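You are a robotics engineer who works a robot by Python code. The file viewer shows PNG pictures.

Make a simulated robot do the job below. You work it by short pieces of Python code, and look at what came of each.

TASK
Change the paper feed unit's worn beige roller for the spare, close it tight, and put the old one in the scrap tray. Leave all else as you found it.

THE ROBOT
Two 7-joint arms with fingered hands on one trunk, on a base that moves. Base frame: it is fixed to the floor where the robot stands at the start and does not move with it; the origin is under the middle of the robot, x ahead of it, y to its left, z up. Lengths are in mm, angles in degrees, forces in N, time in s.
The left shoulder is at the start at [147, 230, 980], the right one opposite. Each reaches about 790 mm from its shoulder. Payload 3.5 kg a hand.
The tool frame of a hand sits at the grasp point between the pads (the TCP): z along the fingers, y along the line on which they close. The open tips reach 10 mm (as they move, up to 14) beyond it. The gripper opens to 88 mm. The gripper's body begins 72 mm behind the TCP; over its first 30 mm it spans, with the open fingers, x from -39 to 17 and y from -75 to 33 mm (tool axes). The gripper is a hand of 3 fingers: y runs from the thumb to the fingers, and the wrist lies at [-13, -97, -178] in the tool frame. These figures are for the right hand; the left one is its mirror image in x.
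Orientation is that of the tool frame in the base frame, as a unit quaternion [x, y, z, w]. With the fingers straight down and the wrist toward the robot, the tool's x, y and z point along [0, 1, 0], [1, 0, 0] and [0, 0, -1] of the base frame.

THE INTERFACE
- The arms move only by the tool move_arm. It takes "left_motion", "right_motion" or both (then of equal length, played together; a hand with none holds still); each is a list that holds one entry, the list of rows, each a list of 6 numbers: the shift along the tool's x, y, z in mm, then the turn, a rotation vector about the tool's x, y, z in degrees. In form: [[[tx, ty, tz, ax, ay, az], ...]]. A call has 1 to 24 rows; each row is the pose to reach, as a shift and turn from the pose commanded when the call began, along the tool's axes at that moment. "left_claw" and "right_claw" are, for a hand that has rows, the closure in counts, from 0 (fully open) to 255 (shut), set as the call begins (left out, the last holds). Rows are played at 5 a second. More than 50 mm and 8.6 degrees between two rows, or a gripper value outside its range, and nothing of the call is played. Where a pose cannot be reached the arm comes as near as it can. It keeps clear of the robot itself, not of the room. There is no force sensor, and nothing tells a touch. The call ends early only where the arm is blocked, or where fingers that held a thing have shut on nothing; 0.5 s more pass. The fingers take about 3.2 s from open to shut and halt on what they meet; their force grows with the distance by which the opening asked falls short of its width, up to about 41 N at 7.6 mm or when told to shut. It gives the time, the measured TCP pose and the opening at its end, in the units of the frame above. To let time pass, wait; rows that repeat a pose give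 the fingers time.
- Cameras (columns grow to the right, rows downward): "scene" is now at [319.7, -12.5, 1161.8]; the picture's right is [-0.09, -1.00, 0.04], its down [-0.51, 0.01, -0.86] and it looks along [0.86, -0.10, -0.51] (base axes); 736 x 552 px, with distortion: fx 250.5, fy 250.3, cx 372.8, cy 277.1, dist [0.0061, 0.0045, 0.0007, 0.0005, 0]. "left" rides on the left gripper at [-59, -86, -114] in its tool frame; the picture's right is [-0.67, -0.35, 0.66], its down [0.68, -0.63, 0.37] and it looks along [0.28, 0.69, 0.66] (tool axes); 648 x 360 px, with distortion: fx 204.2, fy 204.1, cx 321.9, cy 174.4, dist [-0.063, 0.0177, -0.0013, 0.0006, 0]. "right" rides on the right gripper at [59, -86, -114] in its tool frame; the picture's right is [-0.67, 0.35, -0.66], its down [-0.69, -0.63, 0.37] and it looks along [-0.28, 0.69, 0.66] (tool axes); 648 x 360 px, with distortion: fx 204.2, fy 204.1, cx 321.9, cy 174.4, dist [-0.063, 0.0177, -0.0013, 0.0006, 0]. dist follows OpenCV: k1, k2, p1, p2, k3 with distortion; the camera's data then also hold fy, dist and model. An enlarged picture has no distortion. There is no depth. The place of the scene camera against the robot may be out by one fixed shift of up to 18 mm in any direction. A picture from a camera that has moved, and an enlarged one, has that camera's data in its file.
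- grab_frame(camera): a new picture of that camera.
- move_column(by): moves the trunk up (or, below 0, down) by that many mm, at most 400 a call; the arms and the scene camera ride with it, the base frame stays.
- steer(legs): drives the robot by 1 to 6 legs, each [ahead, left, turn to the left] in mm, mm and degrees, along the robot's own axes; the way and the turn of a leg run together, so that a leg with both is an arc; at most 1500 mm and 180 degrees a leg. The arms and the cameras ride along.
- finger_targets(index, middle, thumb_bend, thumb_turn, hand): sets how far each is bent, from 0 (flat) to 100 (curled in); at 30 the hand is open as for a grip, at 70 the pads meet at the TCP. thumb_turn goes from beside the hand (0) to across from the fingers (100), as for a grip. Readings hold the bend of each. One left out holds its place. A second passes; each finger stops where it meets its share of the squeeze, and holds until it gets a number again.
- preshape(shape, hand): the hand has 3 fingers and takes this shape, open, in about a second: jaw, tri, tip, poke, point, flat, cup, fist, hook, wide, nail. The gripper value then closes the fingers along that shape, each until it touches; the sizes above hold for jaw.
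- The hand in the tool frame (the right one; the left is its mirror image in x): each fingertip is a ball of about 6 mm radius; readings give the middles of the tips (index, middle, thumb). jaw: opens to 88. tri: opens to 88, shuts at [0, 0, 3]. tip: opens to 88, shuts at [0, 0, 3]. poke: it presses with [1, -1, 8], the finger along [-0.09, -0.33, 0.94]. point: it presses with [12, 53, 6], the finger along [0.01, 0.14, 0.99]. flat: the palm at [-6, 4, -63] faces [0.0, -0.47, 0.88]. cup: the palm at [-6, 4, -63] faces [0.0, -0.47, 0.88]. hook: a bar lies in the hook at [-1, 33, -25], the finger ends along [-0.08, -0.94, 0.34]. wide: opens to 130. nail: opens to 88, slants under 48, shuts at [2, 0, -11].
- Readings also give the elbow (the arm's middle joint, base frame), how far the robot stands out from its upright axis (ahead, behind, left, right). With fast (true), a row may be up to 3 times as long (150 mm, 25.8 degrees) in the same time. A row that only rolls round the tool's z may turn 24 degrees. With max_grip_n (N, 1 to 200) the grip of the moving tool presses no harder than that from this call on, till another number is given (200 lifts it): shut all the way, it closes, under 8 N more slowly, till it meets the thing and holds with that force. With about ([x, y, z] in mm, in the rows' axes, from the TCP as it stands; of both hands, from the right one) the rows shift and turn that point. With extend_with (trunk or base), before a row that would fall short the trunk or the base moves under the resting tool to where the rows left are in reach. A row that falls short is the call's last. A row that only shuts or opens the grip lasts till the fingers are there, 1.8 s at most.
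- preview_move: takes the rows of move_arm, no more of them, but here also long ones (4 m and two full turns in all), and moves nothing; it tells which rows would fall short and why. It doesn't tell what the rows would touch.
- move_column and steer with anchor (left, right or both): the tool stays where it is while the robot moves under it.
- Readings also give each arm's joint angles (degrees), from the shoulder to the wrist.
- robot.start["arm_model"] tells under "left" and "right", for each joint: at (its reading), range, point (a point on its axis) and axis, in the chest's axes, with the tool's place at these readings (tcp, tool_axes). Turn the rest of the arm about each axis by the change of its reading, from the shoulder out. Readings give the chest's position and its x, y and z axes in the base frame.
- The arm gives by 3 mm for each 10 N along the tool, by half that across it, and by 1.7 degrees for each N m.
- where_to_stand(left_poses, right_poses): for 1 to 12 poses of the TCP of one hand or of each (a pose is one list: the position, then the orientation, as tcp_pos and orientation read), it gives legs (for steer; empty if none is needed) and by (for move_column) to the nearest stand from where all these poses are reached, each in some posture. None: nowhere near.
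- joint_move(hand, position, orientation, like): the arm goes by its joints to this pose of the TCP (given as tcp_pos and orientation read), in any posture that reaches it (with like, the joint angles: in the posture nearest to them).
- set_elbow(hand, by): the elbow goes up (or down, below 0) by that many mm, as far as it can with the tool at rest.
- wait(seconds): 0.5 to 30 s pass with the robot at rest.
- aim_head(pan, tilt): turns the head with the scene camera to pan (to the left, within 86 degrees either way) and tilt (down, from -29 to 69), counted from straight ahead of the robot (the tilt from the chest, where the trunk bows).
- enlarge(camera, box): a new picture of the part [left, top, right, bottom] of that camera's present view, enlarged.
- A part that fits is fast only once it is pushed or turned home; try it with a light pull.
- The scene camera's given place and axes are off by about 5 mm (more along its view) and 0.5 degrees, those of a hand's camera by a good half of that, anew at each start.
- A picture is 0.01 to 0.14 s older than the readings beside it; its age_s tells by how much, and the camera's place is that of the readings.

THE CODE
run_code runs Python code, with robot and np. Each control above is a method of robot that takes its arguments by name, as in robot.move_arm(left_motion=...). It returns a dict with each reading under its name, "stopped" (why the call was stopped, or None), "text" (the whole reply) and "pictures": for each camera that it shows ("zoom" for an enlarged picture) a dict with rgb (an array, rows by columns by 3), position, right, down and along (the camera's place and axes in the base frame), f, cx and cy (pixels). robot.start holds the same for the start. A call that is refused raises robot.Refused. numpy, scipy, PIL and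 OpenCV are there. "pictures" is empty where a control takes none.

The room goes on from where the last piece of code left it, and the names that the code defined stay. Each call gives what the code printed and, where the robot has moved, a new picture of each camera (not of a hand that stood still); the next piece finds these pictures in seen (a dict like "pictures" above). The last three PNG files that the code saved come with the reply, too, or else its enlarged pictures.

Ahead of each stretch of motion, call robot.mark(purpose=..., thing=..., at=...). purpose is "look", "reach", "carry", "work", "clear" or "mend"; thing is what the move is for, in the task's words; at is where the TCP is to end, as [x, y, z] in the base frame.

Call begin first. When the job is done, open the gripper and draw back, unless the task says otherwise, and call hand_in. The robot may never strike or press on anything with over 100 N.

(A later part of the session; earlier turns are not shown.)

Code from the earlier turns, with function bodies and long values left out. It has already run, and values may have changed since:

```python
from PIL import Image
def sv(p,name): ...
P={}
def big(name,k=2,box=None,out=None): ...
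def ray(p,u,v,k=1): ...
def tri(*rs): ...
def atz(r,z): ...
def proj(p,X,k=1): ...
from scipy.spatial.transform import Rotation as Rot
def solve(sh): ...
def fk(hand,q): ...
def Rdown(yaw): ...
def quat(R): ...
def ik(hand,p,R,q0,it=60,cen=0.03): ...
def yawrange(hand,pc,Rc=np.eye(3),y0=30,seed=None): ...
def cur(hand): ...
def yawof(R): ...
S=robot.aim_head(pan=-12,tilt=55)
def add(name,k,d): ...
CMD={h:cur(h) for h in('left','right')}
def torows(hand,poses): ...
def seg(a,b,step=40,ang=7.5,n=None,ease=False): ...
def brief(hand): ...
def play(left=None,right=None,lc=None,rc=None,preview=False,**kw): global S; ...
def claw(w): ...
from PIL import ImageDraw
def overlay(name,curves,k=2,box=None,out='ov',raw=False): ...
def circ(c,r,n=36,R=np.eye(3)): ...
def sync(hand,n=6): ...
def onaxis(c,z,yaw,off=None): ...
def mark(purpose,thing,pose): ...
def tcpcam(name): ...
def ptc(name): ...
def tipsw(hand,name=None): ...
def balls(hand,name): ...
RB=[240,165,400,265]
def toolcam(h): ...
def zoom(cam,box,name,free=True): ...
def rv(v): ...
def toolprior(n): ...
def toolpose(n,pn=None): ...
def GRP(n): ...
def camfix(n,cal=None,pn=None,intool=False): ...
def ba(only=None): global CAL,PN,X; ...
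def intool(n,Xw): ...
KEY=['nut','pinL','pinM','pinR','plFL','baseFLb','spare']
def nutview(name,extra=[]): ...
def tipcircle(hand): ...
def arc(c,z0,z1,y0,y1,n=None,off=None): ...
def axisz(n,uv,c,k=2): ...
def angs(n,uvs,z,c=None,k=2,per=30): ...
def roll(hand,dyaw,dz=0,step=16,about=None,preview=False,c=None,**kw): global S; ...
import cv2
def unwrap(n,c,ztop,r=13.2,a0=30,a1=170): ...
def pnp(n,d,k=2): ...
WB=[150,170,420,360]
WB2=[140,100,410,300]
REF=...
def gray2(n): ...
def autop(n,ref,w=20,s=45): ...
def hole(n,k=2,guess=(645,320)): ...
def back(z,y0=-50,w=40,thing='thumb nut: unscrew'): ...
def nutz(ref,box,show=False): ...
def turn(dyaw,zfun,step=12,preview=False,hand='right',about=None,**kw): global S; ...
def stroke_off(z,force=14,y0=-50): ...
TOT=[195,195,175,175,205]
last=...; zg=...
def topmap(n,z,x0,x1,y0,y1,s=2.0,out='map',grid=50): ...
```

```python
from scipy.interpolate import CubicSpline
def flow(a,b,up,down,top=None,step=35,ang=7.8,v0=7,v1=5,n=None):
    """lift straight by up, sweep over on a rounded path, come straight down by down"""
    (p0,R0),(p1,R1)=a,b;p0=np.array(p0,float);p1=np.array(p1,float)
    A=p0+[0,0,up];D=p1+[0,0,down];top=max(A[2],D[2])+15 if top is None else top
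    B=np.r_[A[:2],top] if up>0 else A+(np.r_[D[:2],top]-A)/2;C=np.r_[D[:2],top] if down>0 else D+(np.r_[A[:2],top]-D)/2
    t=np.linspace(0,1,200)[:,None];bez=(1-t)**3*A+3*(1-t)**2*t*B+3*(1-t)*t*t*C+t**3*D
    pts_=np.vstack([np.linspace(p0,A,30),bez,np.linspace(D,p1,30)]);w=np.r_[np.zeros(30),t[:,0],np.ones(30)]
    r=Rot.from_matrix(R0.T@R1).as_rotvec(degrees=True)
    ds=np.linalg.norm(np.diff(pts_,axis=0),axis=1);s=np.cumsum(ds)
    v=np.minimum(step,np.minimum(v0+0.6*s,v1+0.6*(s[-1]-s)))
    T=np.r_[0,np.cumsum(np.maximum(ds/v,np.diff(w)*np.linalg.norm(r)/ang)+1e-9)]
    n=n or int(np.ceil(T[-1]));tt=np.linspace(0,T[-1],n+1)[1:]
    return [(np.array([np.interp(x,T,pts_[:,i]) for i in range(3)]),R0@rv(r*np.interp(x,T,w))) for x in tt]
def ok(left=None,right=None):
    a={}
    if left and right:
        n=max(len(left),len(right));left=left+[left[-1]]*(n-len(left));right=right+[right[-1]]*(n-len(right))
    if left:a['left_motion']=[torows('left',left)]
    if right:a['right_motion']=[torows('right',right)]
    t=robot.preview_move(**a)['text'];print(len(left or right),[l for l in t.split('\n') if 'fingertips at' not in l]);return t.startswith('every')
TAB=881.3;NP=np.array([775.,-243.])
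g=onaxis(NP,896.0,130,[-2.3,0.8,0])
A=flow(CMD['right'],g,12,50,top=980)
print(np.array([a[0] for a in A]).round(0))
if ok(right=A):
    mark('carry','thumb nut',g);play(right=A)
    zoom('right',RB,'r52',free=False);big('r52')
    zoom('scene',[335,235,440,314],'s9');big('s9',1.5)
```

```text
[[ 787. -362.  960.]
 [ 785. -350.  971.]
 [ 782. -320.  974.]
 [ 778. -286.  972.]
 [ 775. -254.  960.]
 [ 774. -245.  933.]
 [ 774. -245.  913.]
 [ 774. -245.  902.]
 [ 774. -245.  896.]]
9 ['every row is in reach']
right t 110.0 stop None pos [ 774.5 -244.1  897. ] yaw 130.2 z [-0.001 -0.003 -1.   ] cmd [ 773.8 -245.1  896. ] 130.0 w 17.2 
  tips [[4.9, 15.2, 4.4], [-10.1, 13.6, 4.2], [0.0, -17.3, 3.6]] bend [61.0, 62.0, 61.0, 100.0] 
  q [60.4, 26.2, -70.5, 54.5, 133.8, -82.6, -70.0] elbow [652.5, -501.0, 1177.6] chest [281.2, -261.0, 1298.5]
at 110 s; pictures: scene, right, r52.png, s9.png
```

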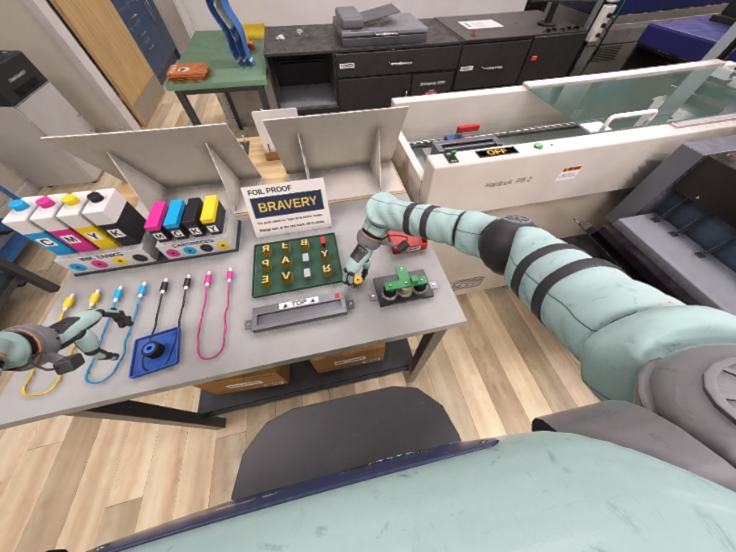

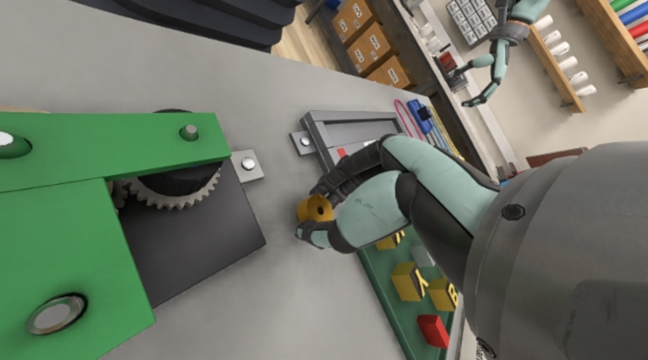

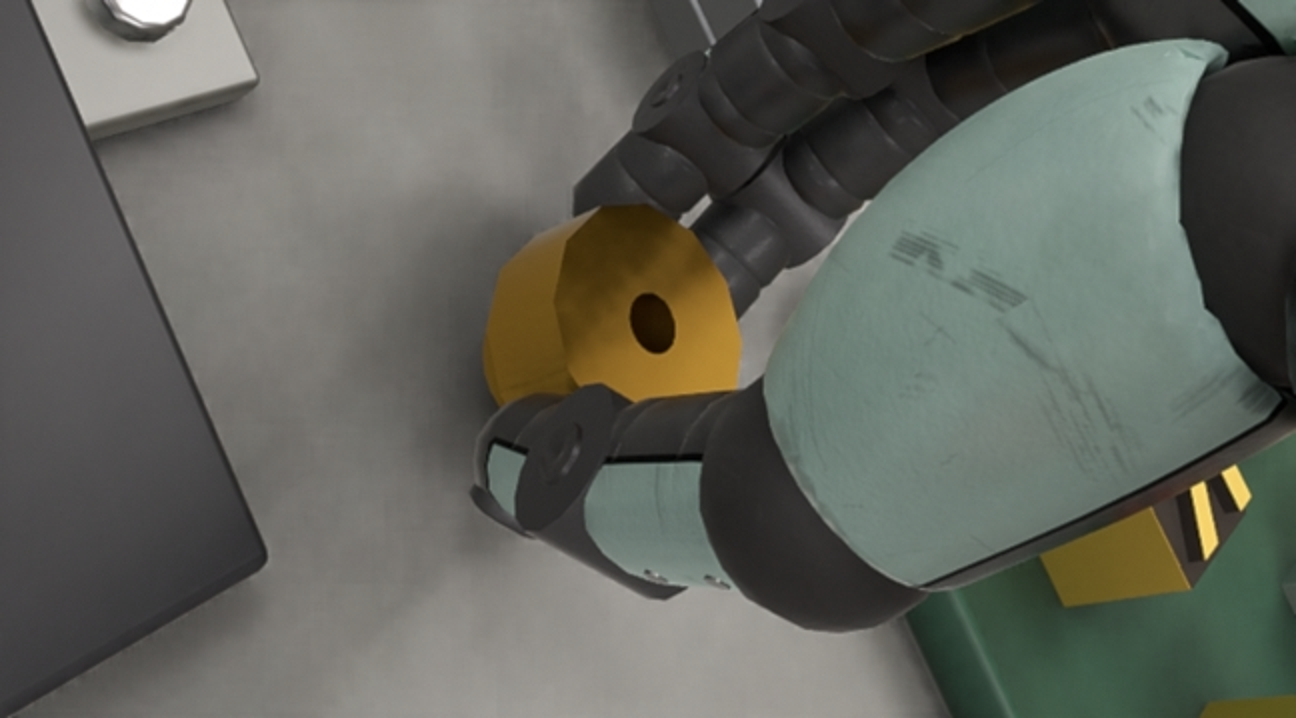

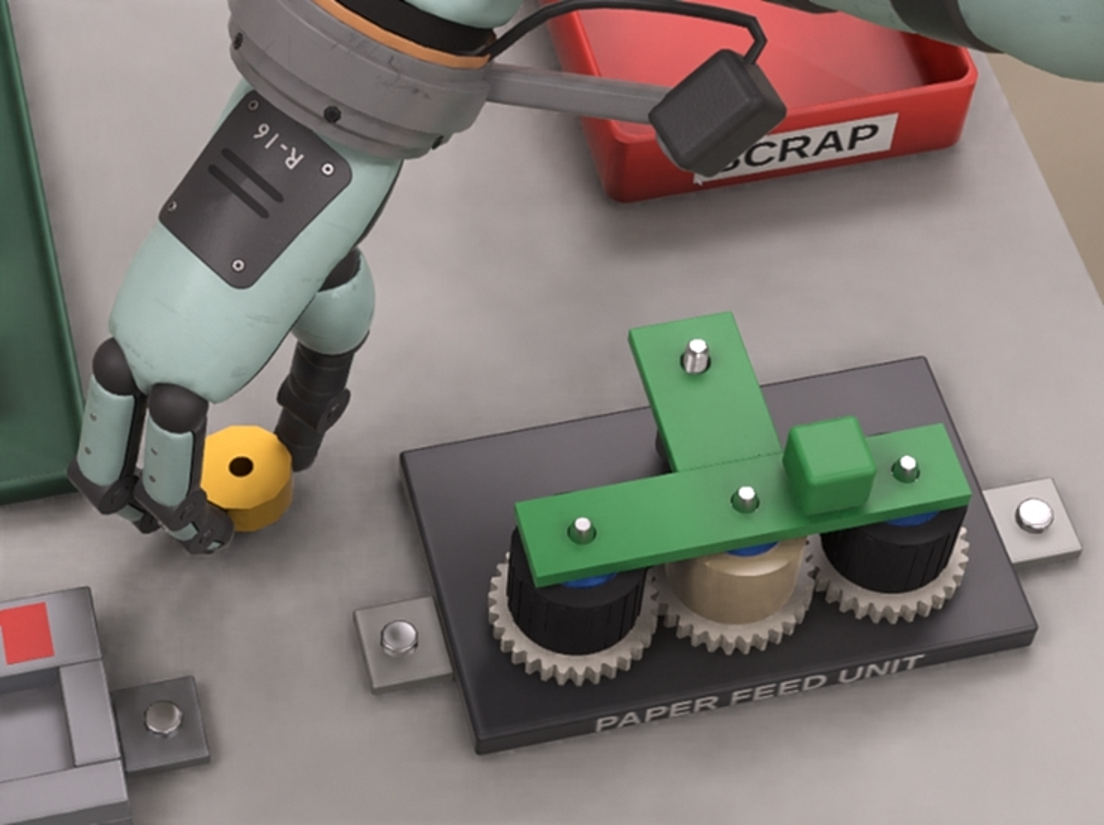

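```python
UY=np.degrees(np.arctan2(*(X['pinL']-X['pinR'])[[1,0]]))-90;print('unit yaw',UY)
BLK=np.mean([X[k] for k in('blkFR','blkFL','blkBL','blkBR')],0);print(BLK,(X['pinM']+X['pinR'])/2)
BLK[:2]=(BLK[:2]+((X['pinM']+X['pinR'])/2)[:2])/2
mark('clear','thumb nut',CMD['right'])
play(right=[CMD['right']],rc=claw(38))
zoom('right',RB,'r53');big('r53')
zoom('right',[150,100,420,300],'r54');big('r54')
g=onaxis(BLK,940.6,UY,[-2.0,0,0])
A=flow(CMD['right'],g,35,18,top=990)
if S['right_grip_width']>32 and ok(right=A):
    mark('reach','green retaining plate of the feed unit',g);play(right=A,rc=claw(33))
    zoom('right',WB,'r55');big('r55')
```

```text
unit yaw 11.138448535805807
[ 747.93412256 -390.60193948  944.62177331] [ 747.19932924 -390.83958616  933.26075253]
right t 111.3 stop None pos [ 774.5 -244.1  897.3] yaw 130.2 z [-0.001 -0.003 -1.   ] cmd [ 773.8 -245.1  896. ] 130.0 w 35.7 
  tips [[5.1, 25.3, 3.4], [-10.5, 25.6, 4.4], [0.2, -26.6, 2.4]] bend [52.0, 52.0, 54.0, 100.0] 
  q [60.5, 26.2, -70.6, 54.5, 133.8, -82.6, -69.9] elbow [651.7, -501.0, 1174.2] chest [281.2, -261.0, 1298.5]
20 ['every row is in reach']
right t 115.8 stop None pos [ 746.5 -388.3  940.5] yaw 11.4 z [-0.007 -0.005 -1.   ] cmd [ 747.2 -388.8  940.6] 11.1 w 32.9 
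  tips [[5.2, 23.7, 2.5], [-9.6, 21.6, 3.4], [-0.3, -22.4, 3.0]] bend [55.0, 55.0, 55.0, 100.0] 
  q [41.1, 60.6, -67.7, 120.5, 44.8, -79.2, 101.0] elbow [577.6, -684.4, 1191.7] chest [281.6, -262.1, 1298.7]
at 116 s; pictures: scene, right, r53.png, r54.png, r55.png
```

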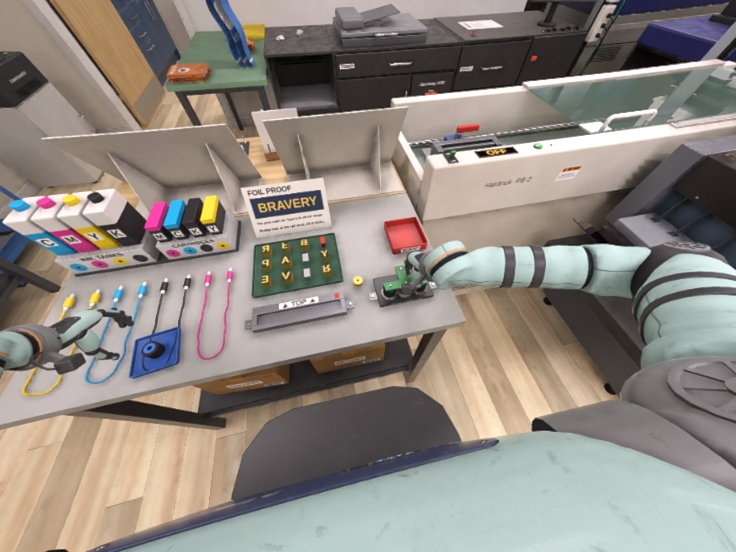

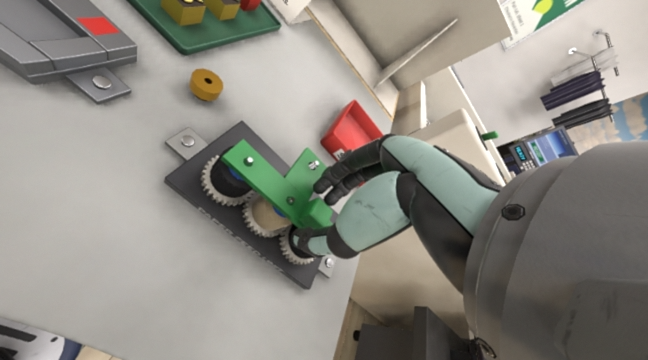

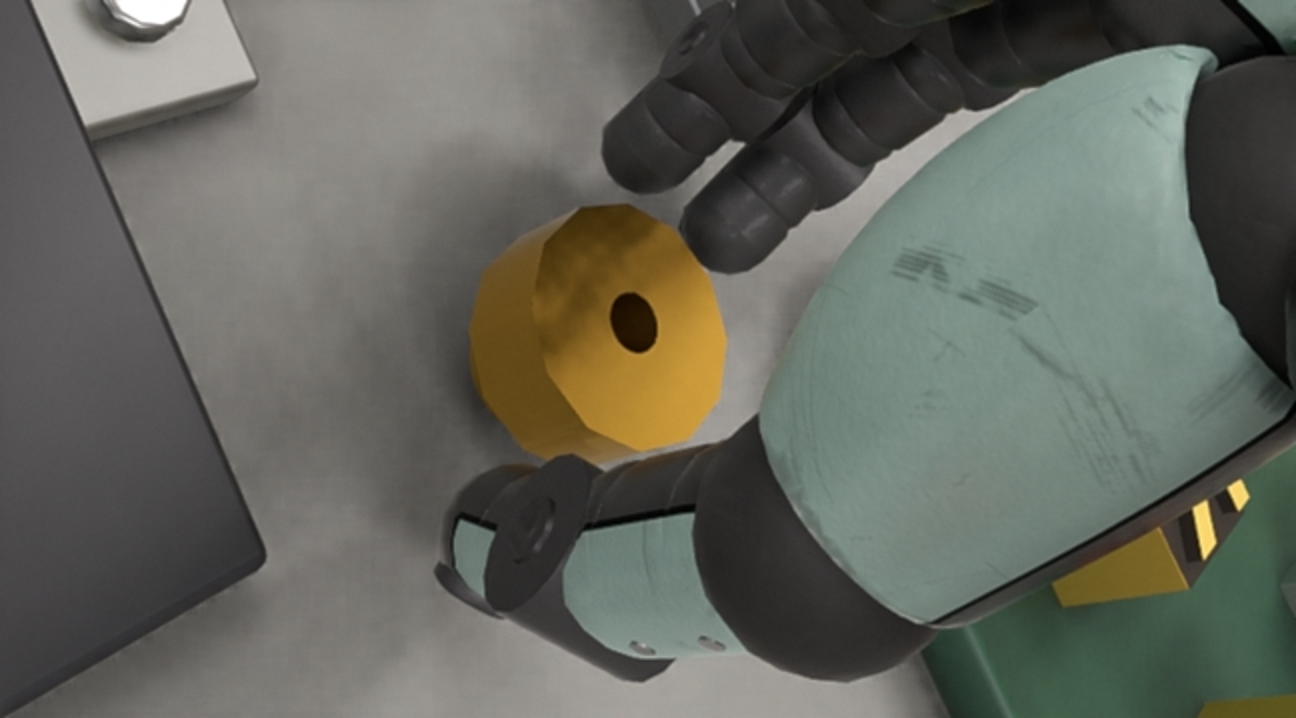

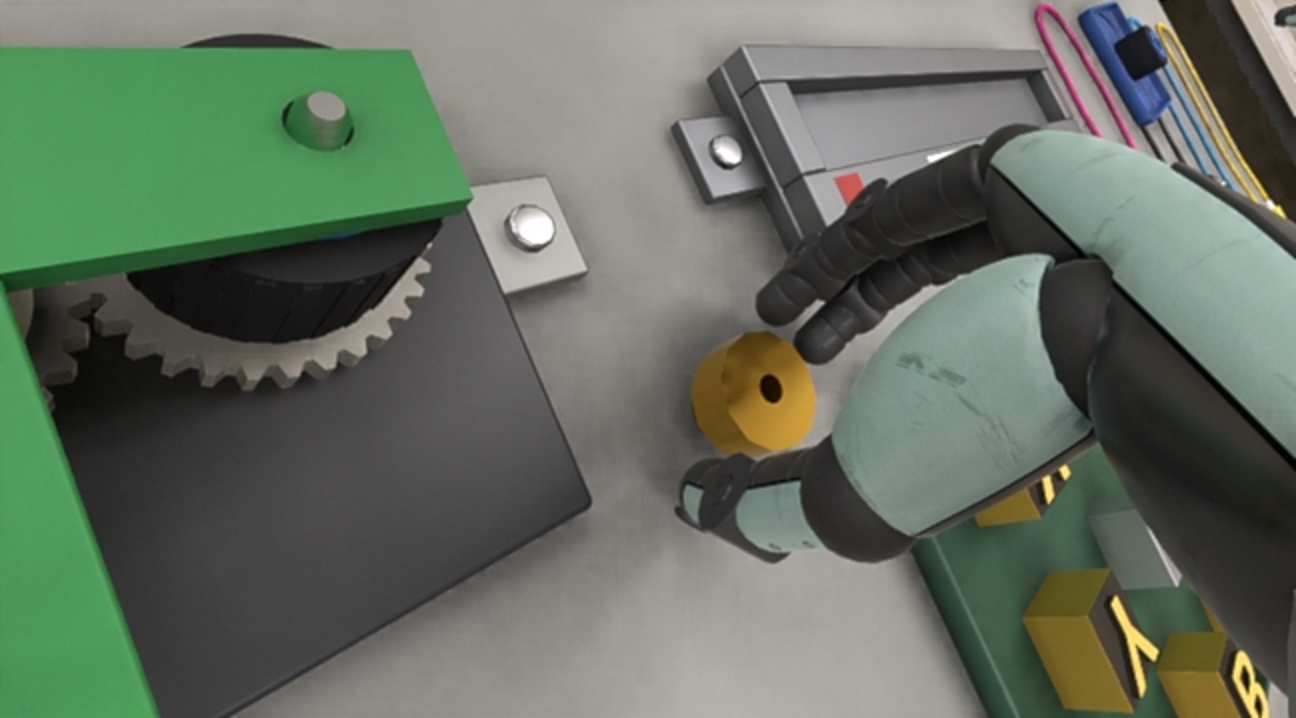

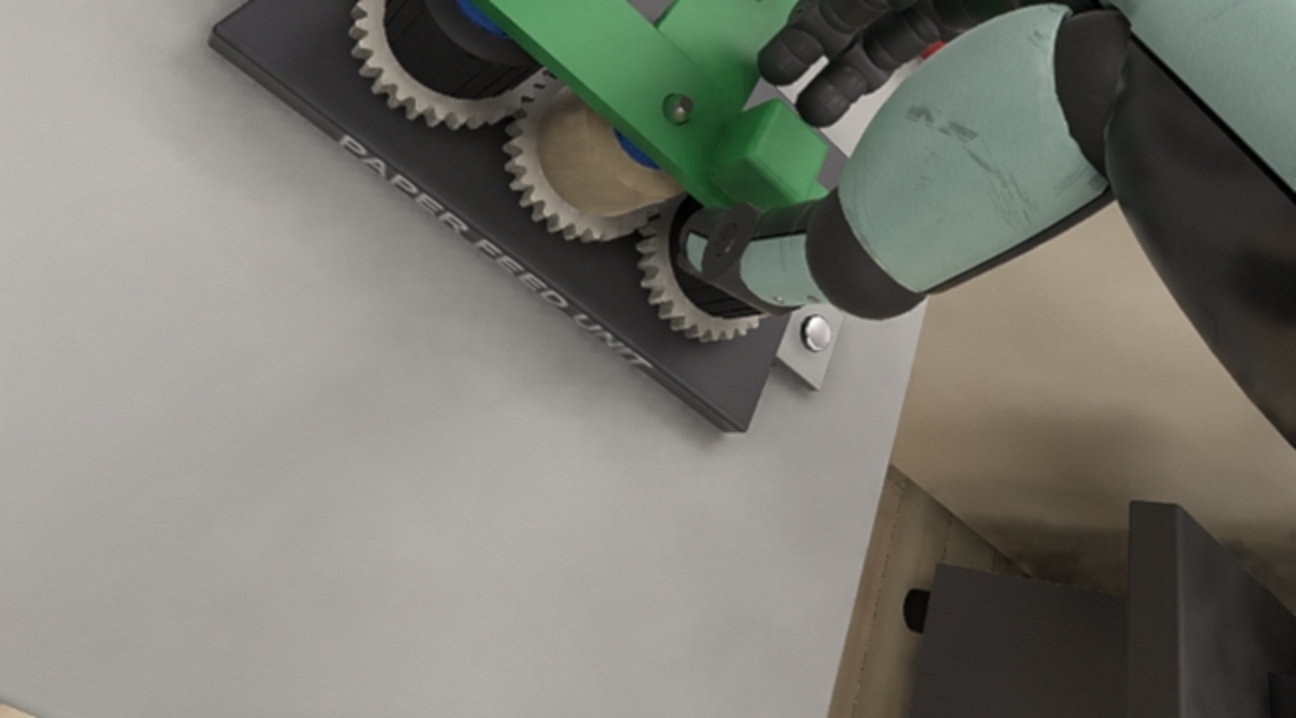

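```python
UB=[130,110,430,295]
zoom('right',UB,'r56');big('r56')
zoom('right',[150,55,270,125],'r57');big('r57')
```

```text
at 116 s; pictures: r56.png, r57.png
```

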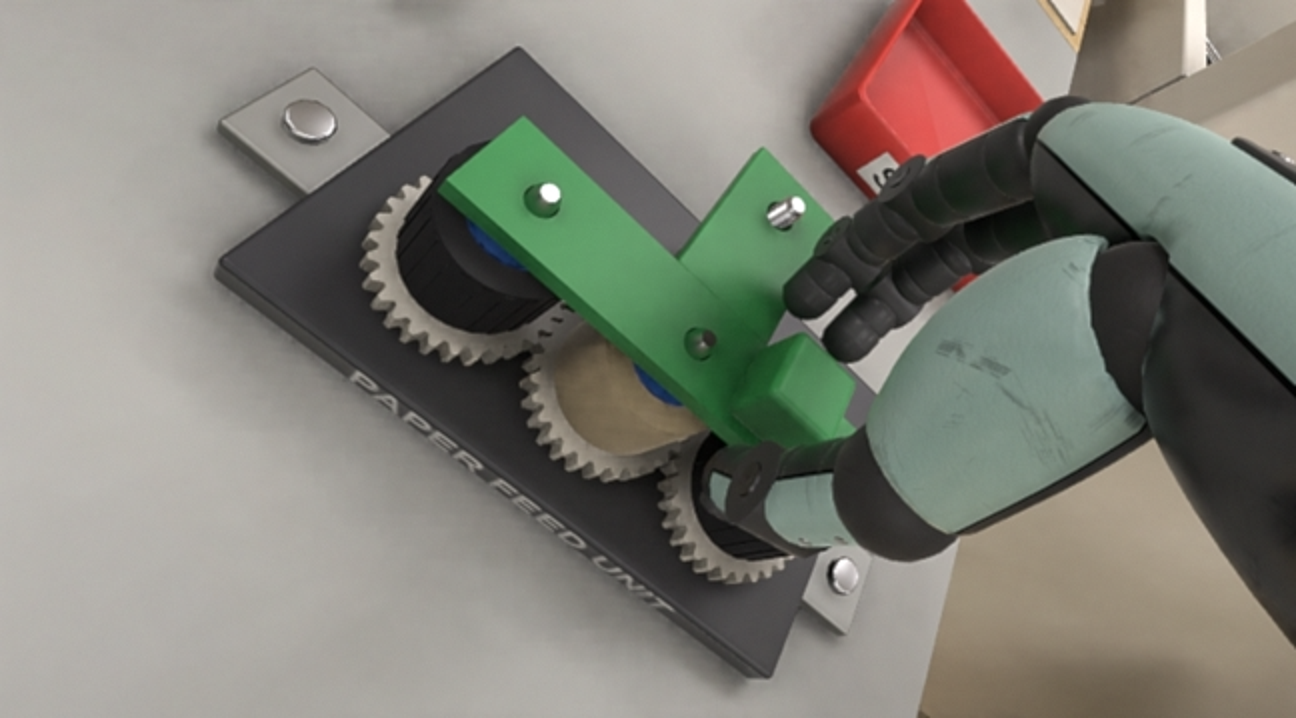

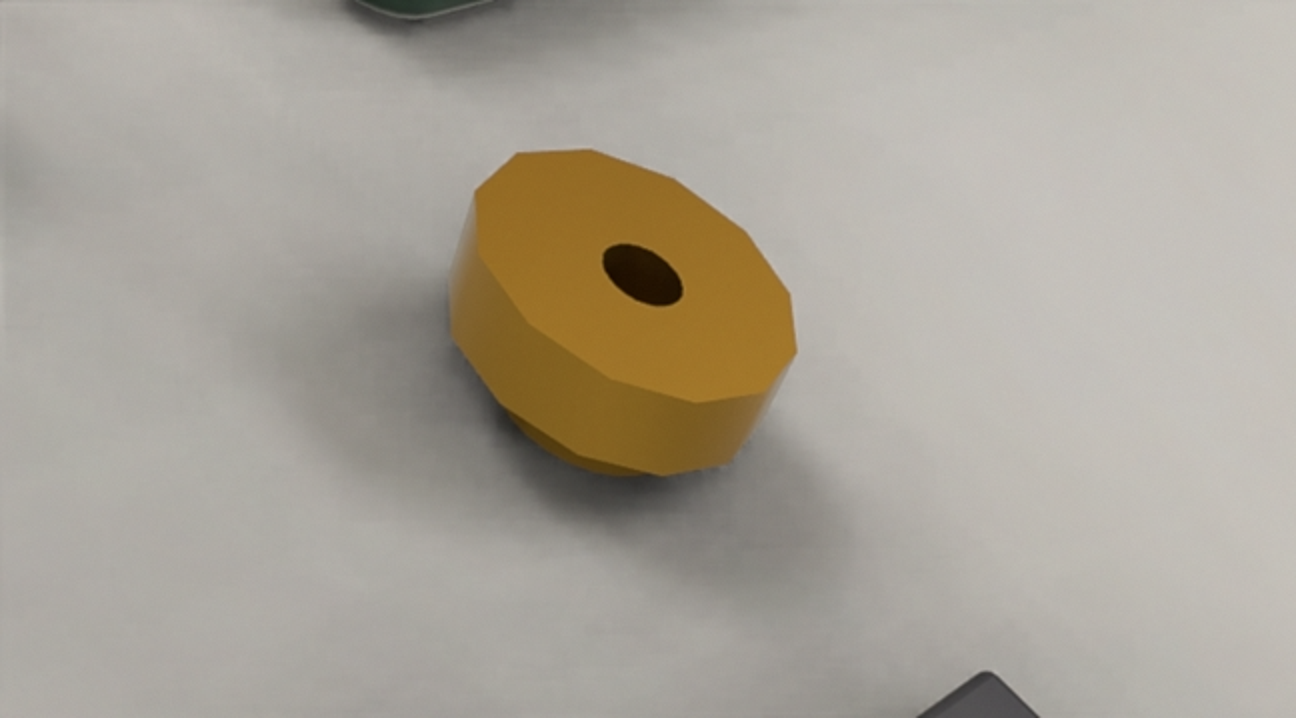

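```python
d=dict(pinL=(550,192),pinM=(710,341),baseBL=(519,47),baseFL=(220,259),baseFR=(770,676),tabLB=(314,68),tabLF=(221,121),tabRF=(847,632))
REF['r56']=d;add('r56',2,d);add('r56',2,dict(stud=(796,205),baseFLb=(216,277)))
add('r54',2,dict(pinL=(326,105),tabLF=(545,176),tabLB=(587,269),baseBL=(591,501),plFL=(411,50),plBL=(472,197),nutT=(771,388)))
add('r57',2,dict(nutT=(643,274.5)))
add('s9',1.5,dict(nutT=(241,466),stud=(698,346),pinL=(582,524),pinM=(747,493),pinR=(908,461),baseBL=(401,452),baseBR=(923,357),baseFR=(1037,627),baseFL=(477,740),tabLB=(353,608),tabRB=(1054,478),tabRF=(1082,547),tabLF=(372,688)))
ba(['nut','nutT','stud','baseFLb','pinM','pinL','pinR','plFL'])
print(intool('r56',BLK),axisz('r56',(796,205),X['nut']))
for k,uv in dict(plBL=(525,115),plFL=(447,180),plstemL=(762,147),inner=(682,261)).items(): print(k,(atz(ray(camfix('r56'),*uv,2),X[k][2])-X[k]).round(1))
```

```text
cost 128.9 n 337
[[11.65 -1.14  5.31  0.14 -0.1  -0.27]
 [-0.36 -0.47 -2.37 -0.25  0.05  0.31]
 [ 1.85 -3.67  3.48 -0.33 -0.04  0.22]]
[0.52 0.39 0.57 0.09 0.08 0.08 0.68 0.67 0.93 0.13 0.15 0.12]
l4 tool [587.8 224.4 985.9] -cmd [ 0.34 -0.41  0.17] [-0.    0.07  0.  ]
r56 tool [ 747.2 -388.1  940.3] -cmd [-0.    0.69 -0.3 ] [-0.15  0.25  0.25]
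r21 tool [ 786.  -360.6  945.4] -cmd [-0.28  0.88 -0.13] [-0.09  0.18  0.08]
r6 tool [ 786.6 -362.8  943.5] -cmd [-0.73 -1.8  -0.29] [ 0.06  0.04 -0.13]
r11 tool [ 788.3 -358.9  945.8] -cmd [0.28 1.03 0.4 ] [ 0.1   0.11 -0.14]
r54 tool [ 774.3 -244.7  896.9] -cmd [0.5  0.43 0.88] [-0.08  0.07  0.11]
r3 tool [ 783.5 -360.2  976.7] -cmd [ 0.22 -1.05  0.1 ] [-0.29 -0.22  0.02]
nut [ 786.4 -361.9  948. ] [0.2 0.3 0.8]
pinL [ 734.9 -329.2  933.1] [0.2 0.2 0.8]
pinM [ 743.1 -370.4  933.2] [0.2 0.2 0.8]
pinR [ 751.2 -411.7  933.3] [0.2 0.2 0.8]
plFL [ 722.5 -317.5  929. ] [0.2 0.2 0.8]
baseFLb [ 698.9 -303.5  881.5] [0.3 0.3 0.8]
stud [ 785.5 -361.9  936.3] [1.6 0.4 1.9]
nutT [ 774.7 -244.3  899.5] [0.4 0.4 0.9]
[-2.68 -0.16 -4.31] (array([ 786.43, -361.96,  935.53]), -0.03)
plBL [ 0.6  0.2 -0. ]
plFL [-0.  -0.1  0. ]
plstemL [-0.1 -0.2 -0. ]
inner [ 0.6 -1.   0. ]
at 116 s; pictures: none, as the robot has not moved
```

```python
mark('reach','green retaining plate of the feed unit',CMD['right'])
play(right=[CMD['right']]*4,rc=255,max_grip_n=16)
zoom('right',UB,'r58',free=False);big('r58')
PL0=CMD['right']
if 8<S['right_grip_width']<22:
    g=(PL0[0]+[0,0,18],PL0[1]);mark('carry','green retaining plate',g)
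    play(right=[(PL0[0]+[0,0,z],PL0[1]) for z in(2,5,9,14,18)])
    zoom('right',UB,'r59',free=False);big('r59')
    zoom('scene',[335,235,440,314],'s10');big('s10',1.5)
```

```text
right t 117.7 stop None pos [ 746.9 -388.6  940.9] yaw 11.2 z [-0.005 -0.003 -1.   ] cmd [ 747.2 -388.8  940.6] 11.1 w 11.6 
  tips [[4.8, 10.8, 2.9], [-9.7, 11.6, 4.0], [0.1, -14.4, 2.2]] bend [65.0, 65.0, 63.0, 100.0] 
  q [41.1, 60.6, -67.5, 120.6, 44.9, -79.7, 101.5] elbow [577.6, -684.4, 1191.7] chest [282.0, -261.9, 1298.7]
right t 119.1 stop None pos [ 747.3 -389.7  957.5] yaw 11.1 z [-0.005 -0.003 -1.   ] cmd [ 747.2 -388.8  958.6] 11.1 w 11.6 
  tips [[4.8, 10.8, 2.9], [-9.9, 10.8, 4.5], [0.1, -14.4, 2.2]] bend [65.0, 65.0, 63.0, 100.0] 
  q [42.4, 62.2, -66.3, 122.9, 48.3, -81.7, 101.7] elbow [577.5, -688.0, 1205.8] chest [281.6, -262.1, 1298.8]
at 119 s; pictures: scene, right, r58.png, r59.png, s10.png
```

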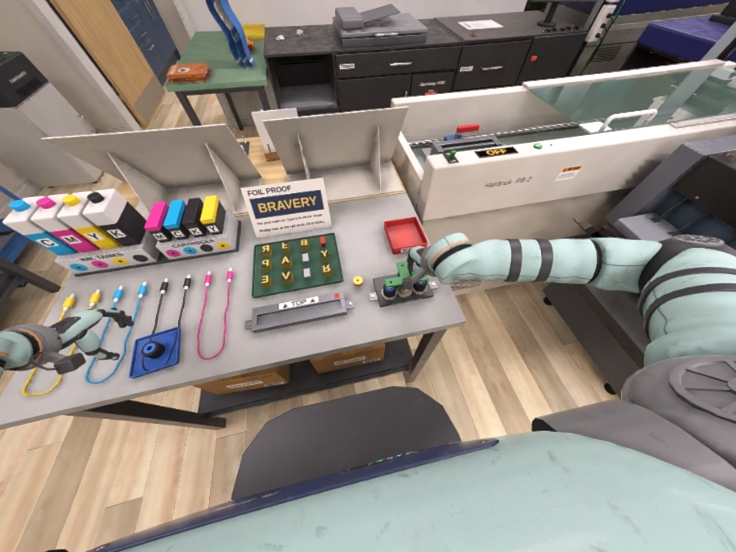

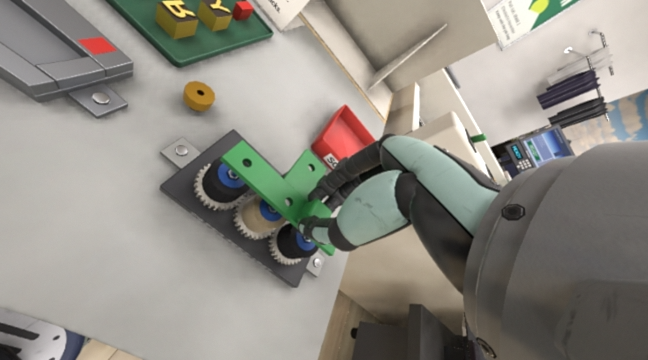

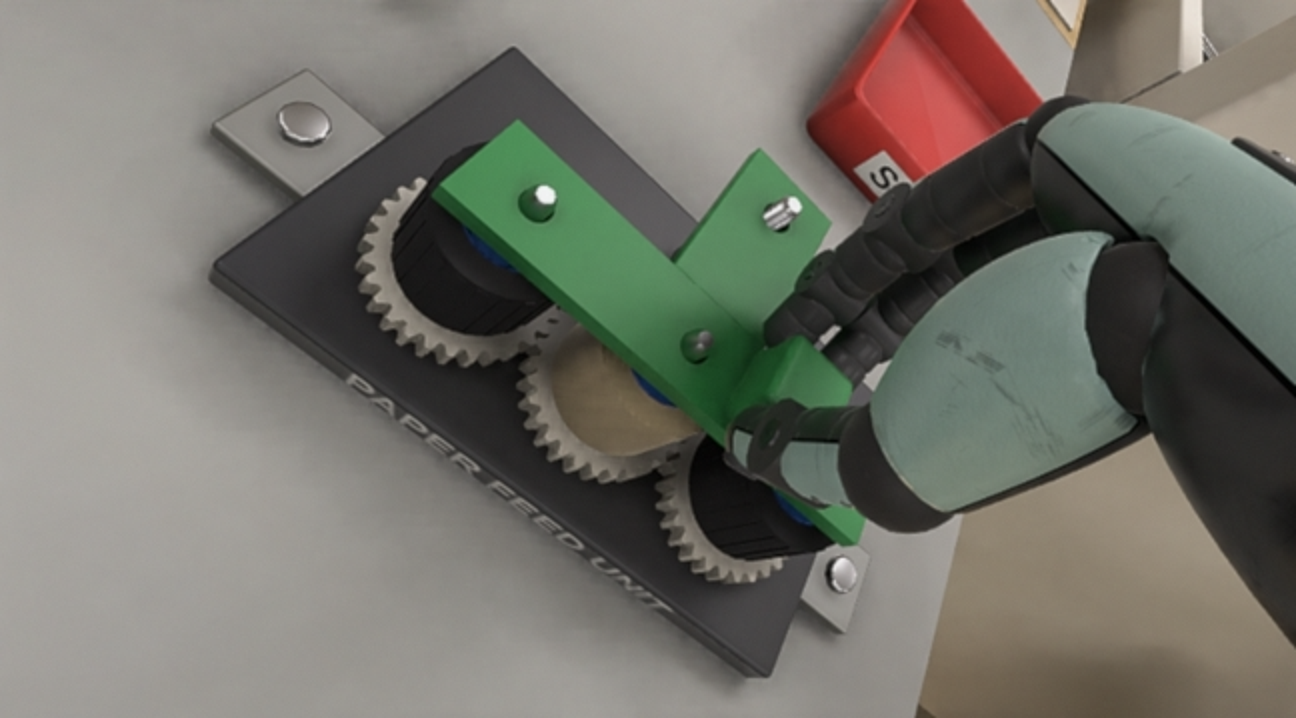

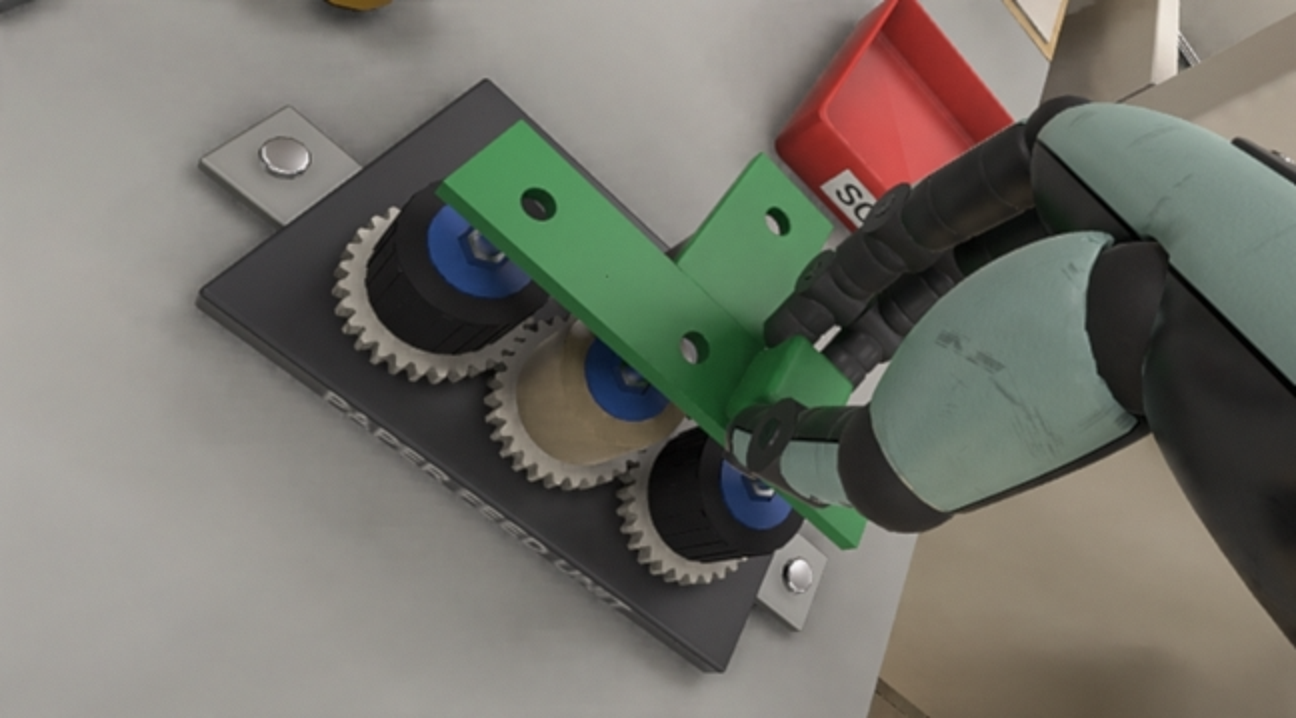

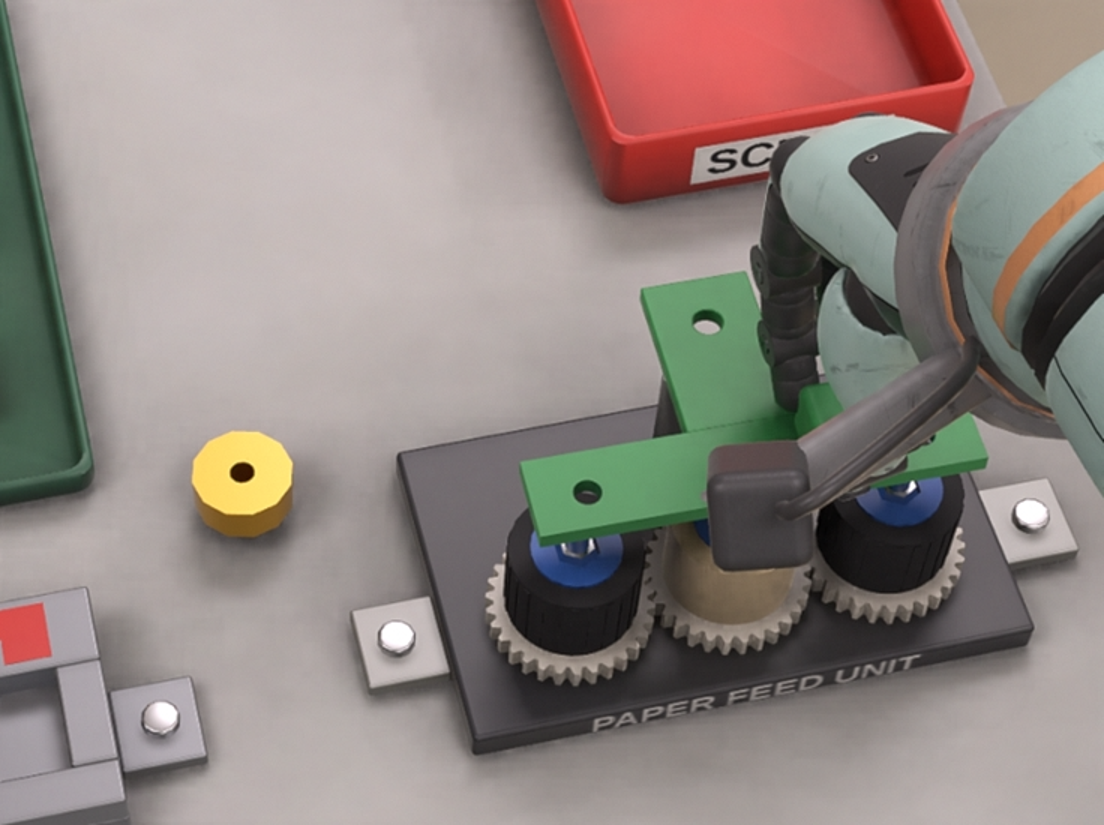

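```python
print(axisz('s1',(311,475),X['plFL'],1.5),axisz('r56',(439,192),X['plFL']))
g=(np.array([849.2,-286.8,896.7]),PL0[1])
A=flow(CMD['right'],g,0,35,top=966)
print(np.array([a[0] for a in A]).round(0))
if ok(right=A):
    mark('carry','green retaining plate',g);play(right=A);PL1=g
    zoom('right',UB,'r60',free=False);big('r60')
    zoom('right',[130,220,380,360],'r61',free=False);big('r61')
    zoom('scene',[335,235,440,314],'s11');big('s11',1.5)
```

```text
(array([ 722.3 , -317.8 ,  924.05]), -0.41) (array([ 722.66, -317.76,  923.92]), -0.31)
[[ 754. -382.  959.]
 [ 766. -370.  960.]
 [ 787. -349.  961.]
 [ 811. -325.  960.]
 [ 835. -301.  955.]
 [ 849. -287.  933.]
 [ 849. -287.  914.]
 [ 849. -287.  903.]
 [ 849. -287.  897.]]
9 ['every row is in reach']
right t 121.2 stop None pos [ 849.5 -287.2  896. ] yaw 11.1 z [-0.003 -0.003 -1.   ] cmd [ 849.2 -286.8  896.7] 11.1 w 11.7 
  tips [[4.8, 10.8, 2.9], [-9.9, 10.8, 4.5], [0.1, -14.4, 2.2]] bend [65.0, 65.0, 63.0, 100.0] 
  q [51.5, 35.9, -69.4, 84.3, 45.3, -69.9, 90.0] elbow [628.8, -564.2, 1155.1] chest [283.6, -261.4, 1299.5]
at 121 s; pictures: scene, right, r60.png, r61.png, s11.png
```

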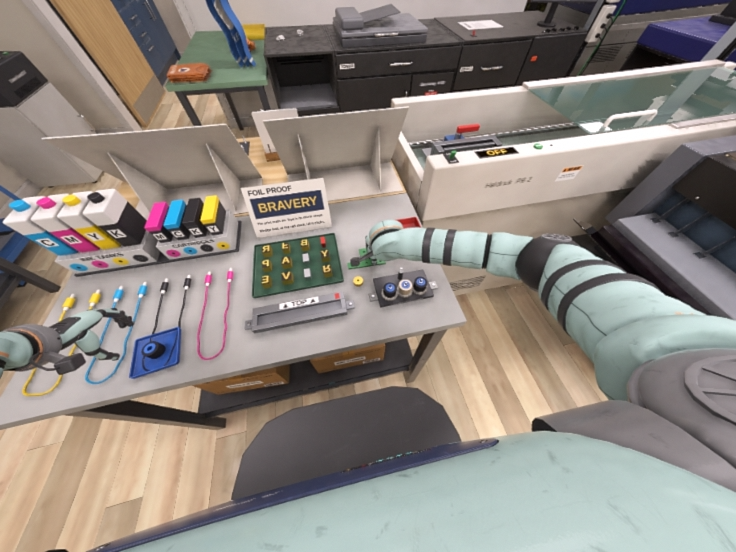

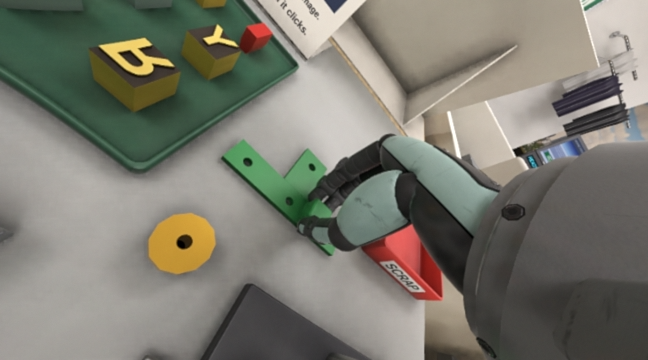

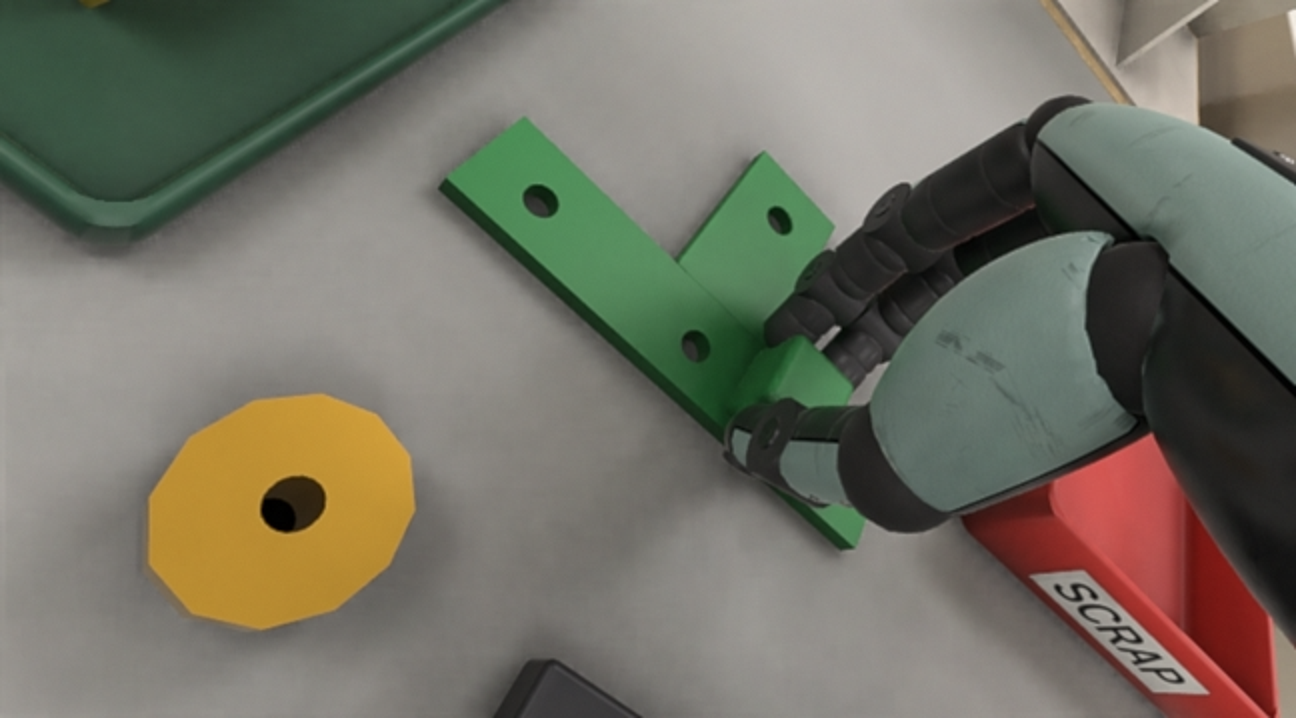

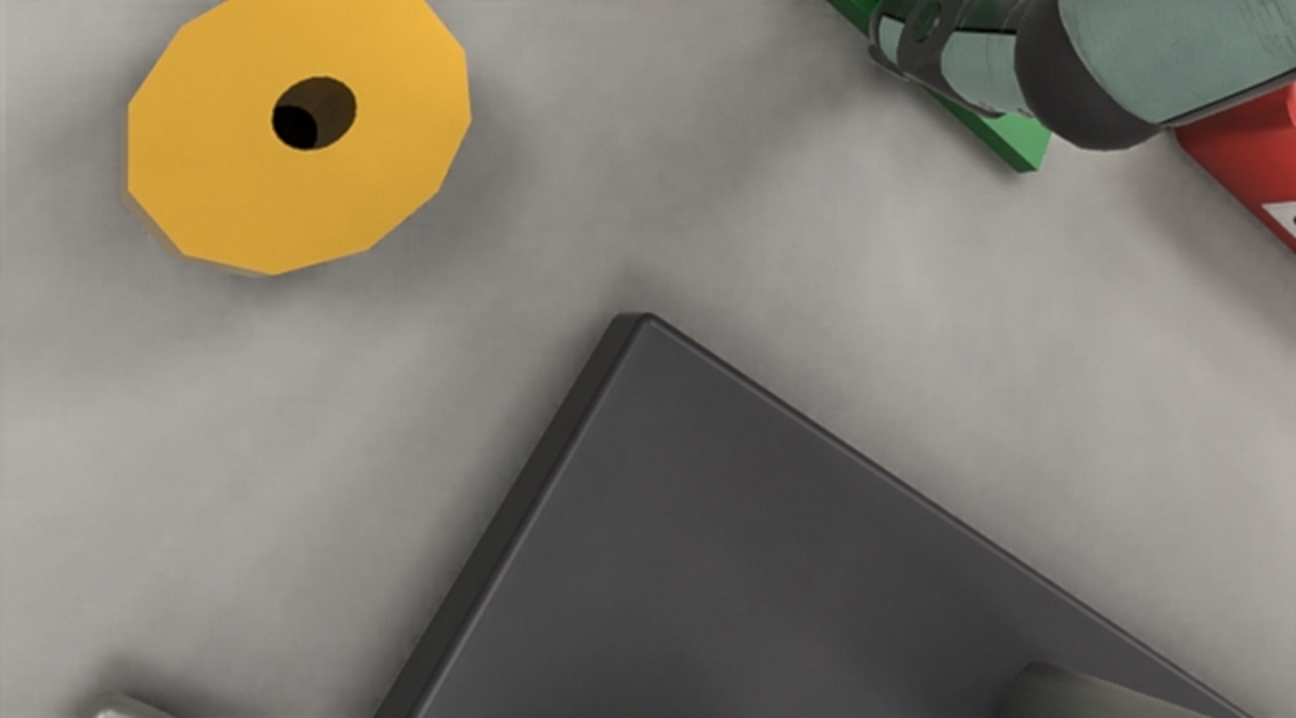

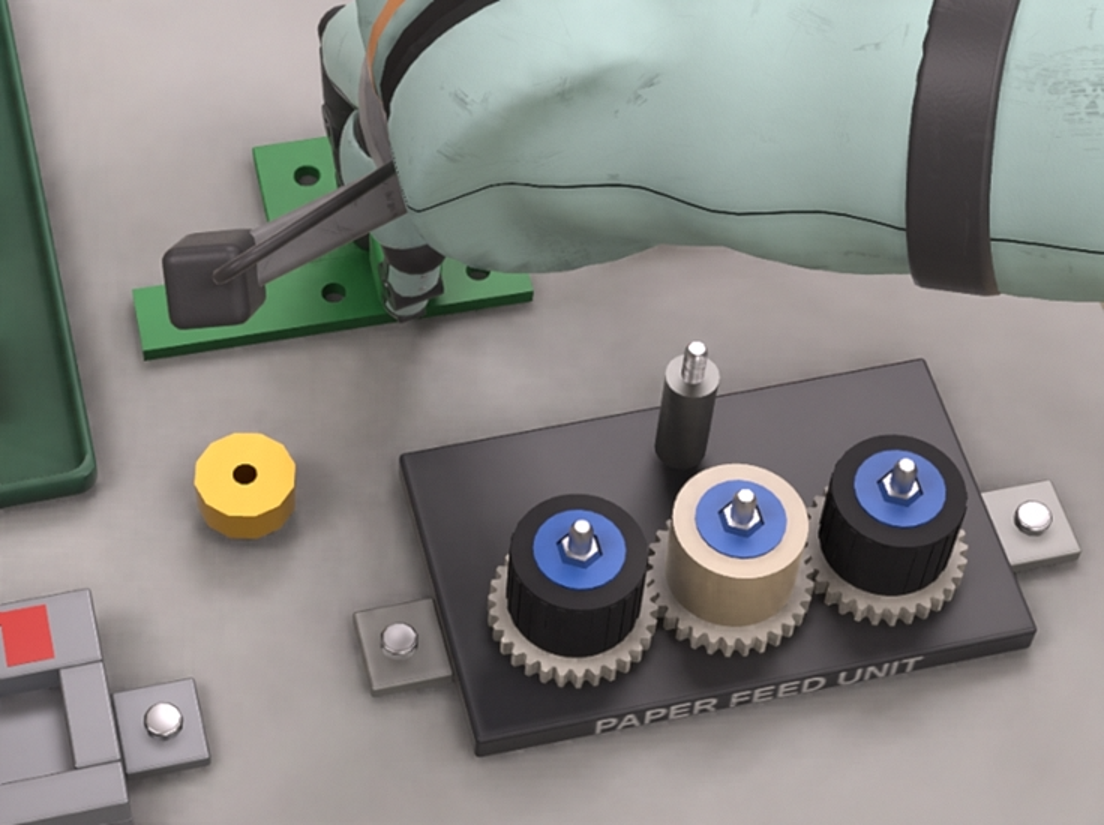

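```python
d=dict(nutT=(245,474),stud=(697,348),pinL=(582,526),pinM=(746,496),pinR=(906,465),baseBL=(401,454),baseBR=(923,360),baseFR=(1035,629),baseFL=(477,741),tabLB=(354,610),tabRB=(1051,481),tabRF=(1081,549),tabLF=(373,689))
add('s11',1.5,d);add('r60',2,dict(nutT=(293.5,503.5),baseBL=(553,660)));add('r56',2,dict(stud=(796,205)))
ba(['nut','nutT','stud','pinM'])
print(axisz('s11',(741,518),X['pinM'],1.5),axisz('s11',(579,549),X['pinL'],1.5))
zoom('scene',[378,268,434,310],'s12')
pm=X['pinM'];pl=X['pinL']
overlay('s12',[circ([*pm[:2],921],17),circ([*pm[:2],898],17),circ([*pl[:2],921],18),circ([*pl[:2],898],18),circ([*X['nut'][:2],924],6.5)],k=1.5)
pnp('r59',dict(baseBL=(487,79),baseFL=(200,291),baseFR=(724,670),tabLB=(290,106),tabLF=(202,159),tabRF=(800,628)))
overlay('r59',[circ([*pm[:2],921],17),circ([*pm[:2],898],17),circ([*pl[:2],921],18),circ([*pl[:2],898],18)],k=4,box=(600,300,1700,1200),out='ov2')
```

```text
cost 136.5 n 367
[[11.98 -1.57  5.27  0.11 -0.12 -0.26]
 [-0.37 -0.58 -2.3  -0.27  0.05  0.31]
 [ 1.89 -3.69  3.44 -0.33 -0.05  0.22]]
[0.52 0.38 0.56 0.09 0.07 0.08 0.68 0.67 0.93 0.13 0.15 0.12]
l4 tool [587.8 224.4 985.9] -cmd [ 0.35 -0.43  0.17] [-0.    0.07  0.  ]
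r56 tool [ 747.2 -388.1  940.3] -cmd [ 0.01  0.66 -0.35] [-0.17  0.25  0.27]
r21 tool [ 786.  -360.6  945.4] -cmd [-0.31  0.85 -0.11] [-0.09  0.18  0.07]
r6 tool [ 786.6 -362.8  943.5] -cmd [-0.76 -1.83 -0.28] [ 0.06  0.04 -0.13]
r11 tool [ 788.3 -358.9  945.8] -cmd [0.25 0.99 0.42] [ 0.1   0.11 -0.14]
r54 tool [ 774.2 -244.7  896.8] -cmd [0.46 0.42 0.79] [-0.07  0.07  0.13]
r3 tool [ 783.5 -360.3  976.7] -cmd [ 0.21 -1.07  0.11] [-0.29 -0.22  0.02]
nut [ 786.5 -362.   948. ] [0.2 0.2 0.8]
pinM [ 743.1 -370.4  933.2] [0.2 0.2 0.8]
stud [ 786.3 -362.   935.6] [1.4 0.4 1.8]
nutT [ 774.2 -244.7  899.9] [0.3 0.3 0.9]
(array([ 743.05, -370.52,  922.62]), -0.1) (array([ 734.93, -329.23,  922.42]), -0.02)
r59 tool [ 747.41 -389.52  959.14] 11.08 [-0.0047 -0.003  -1.    ] res px 1.0
at 121 s; pictures: ov.png, ov2.png
```

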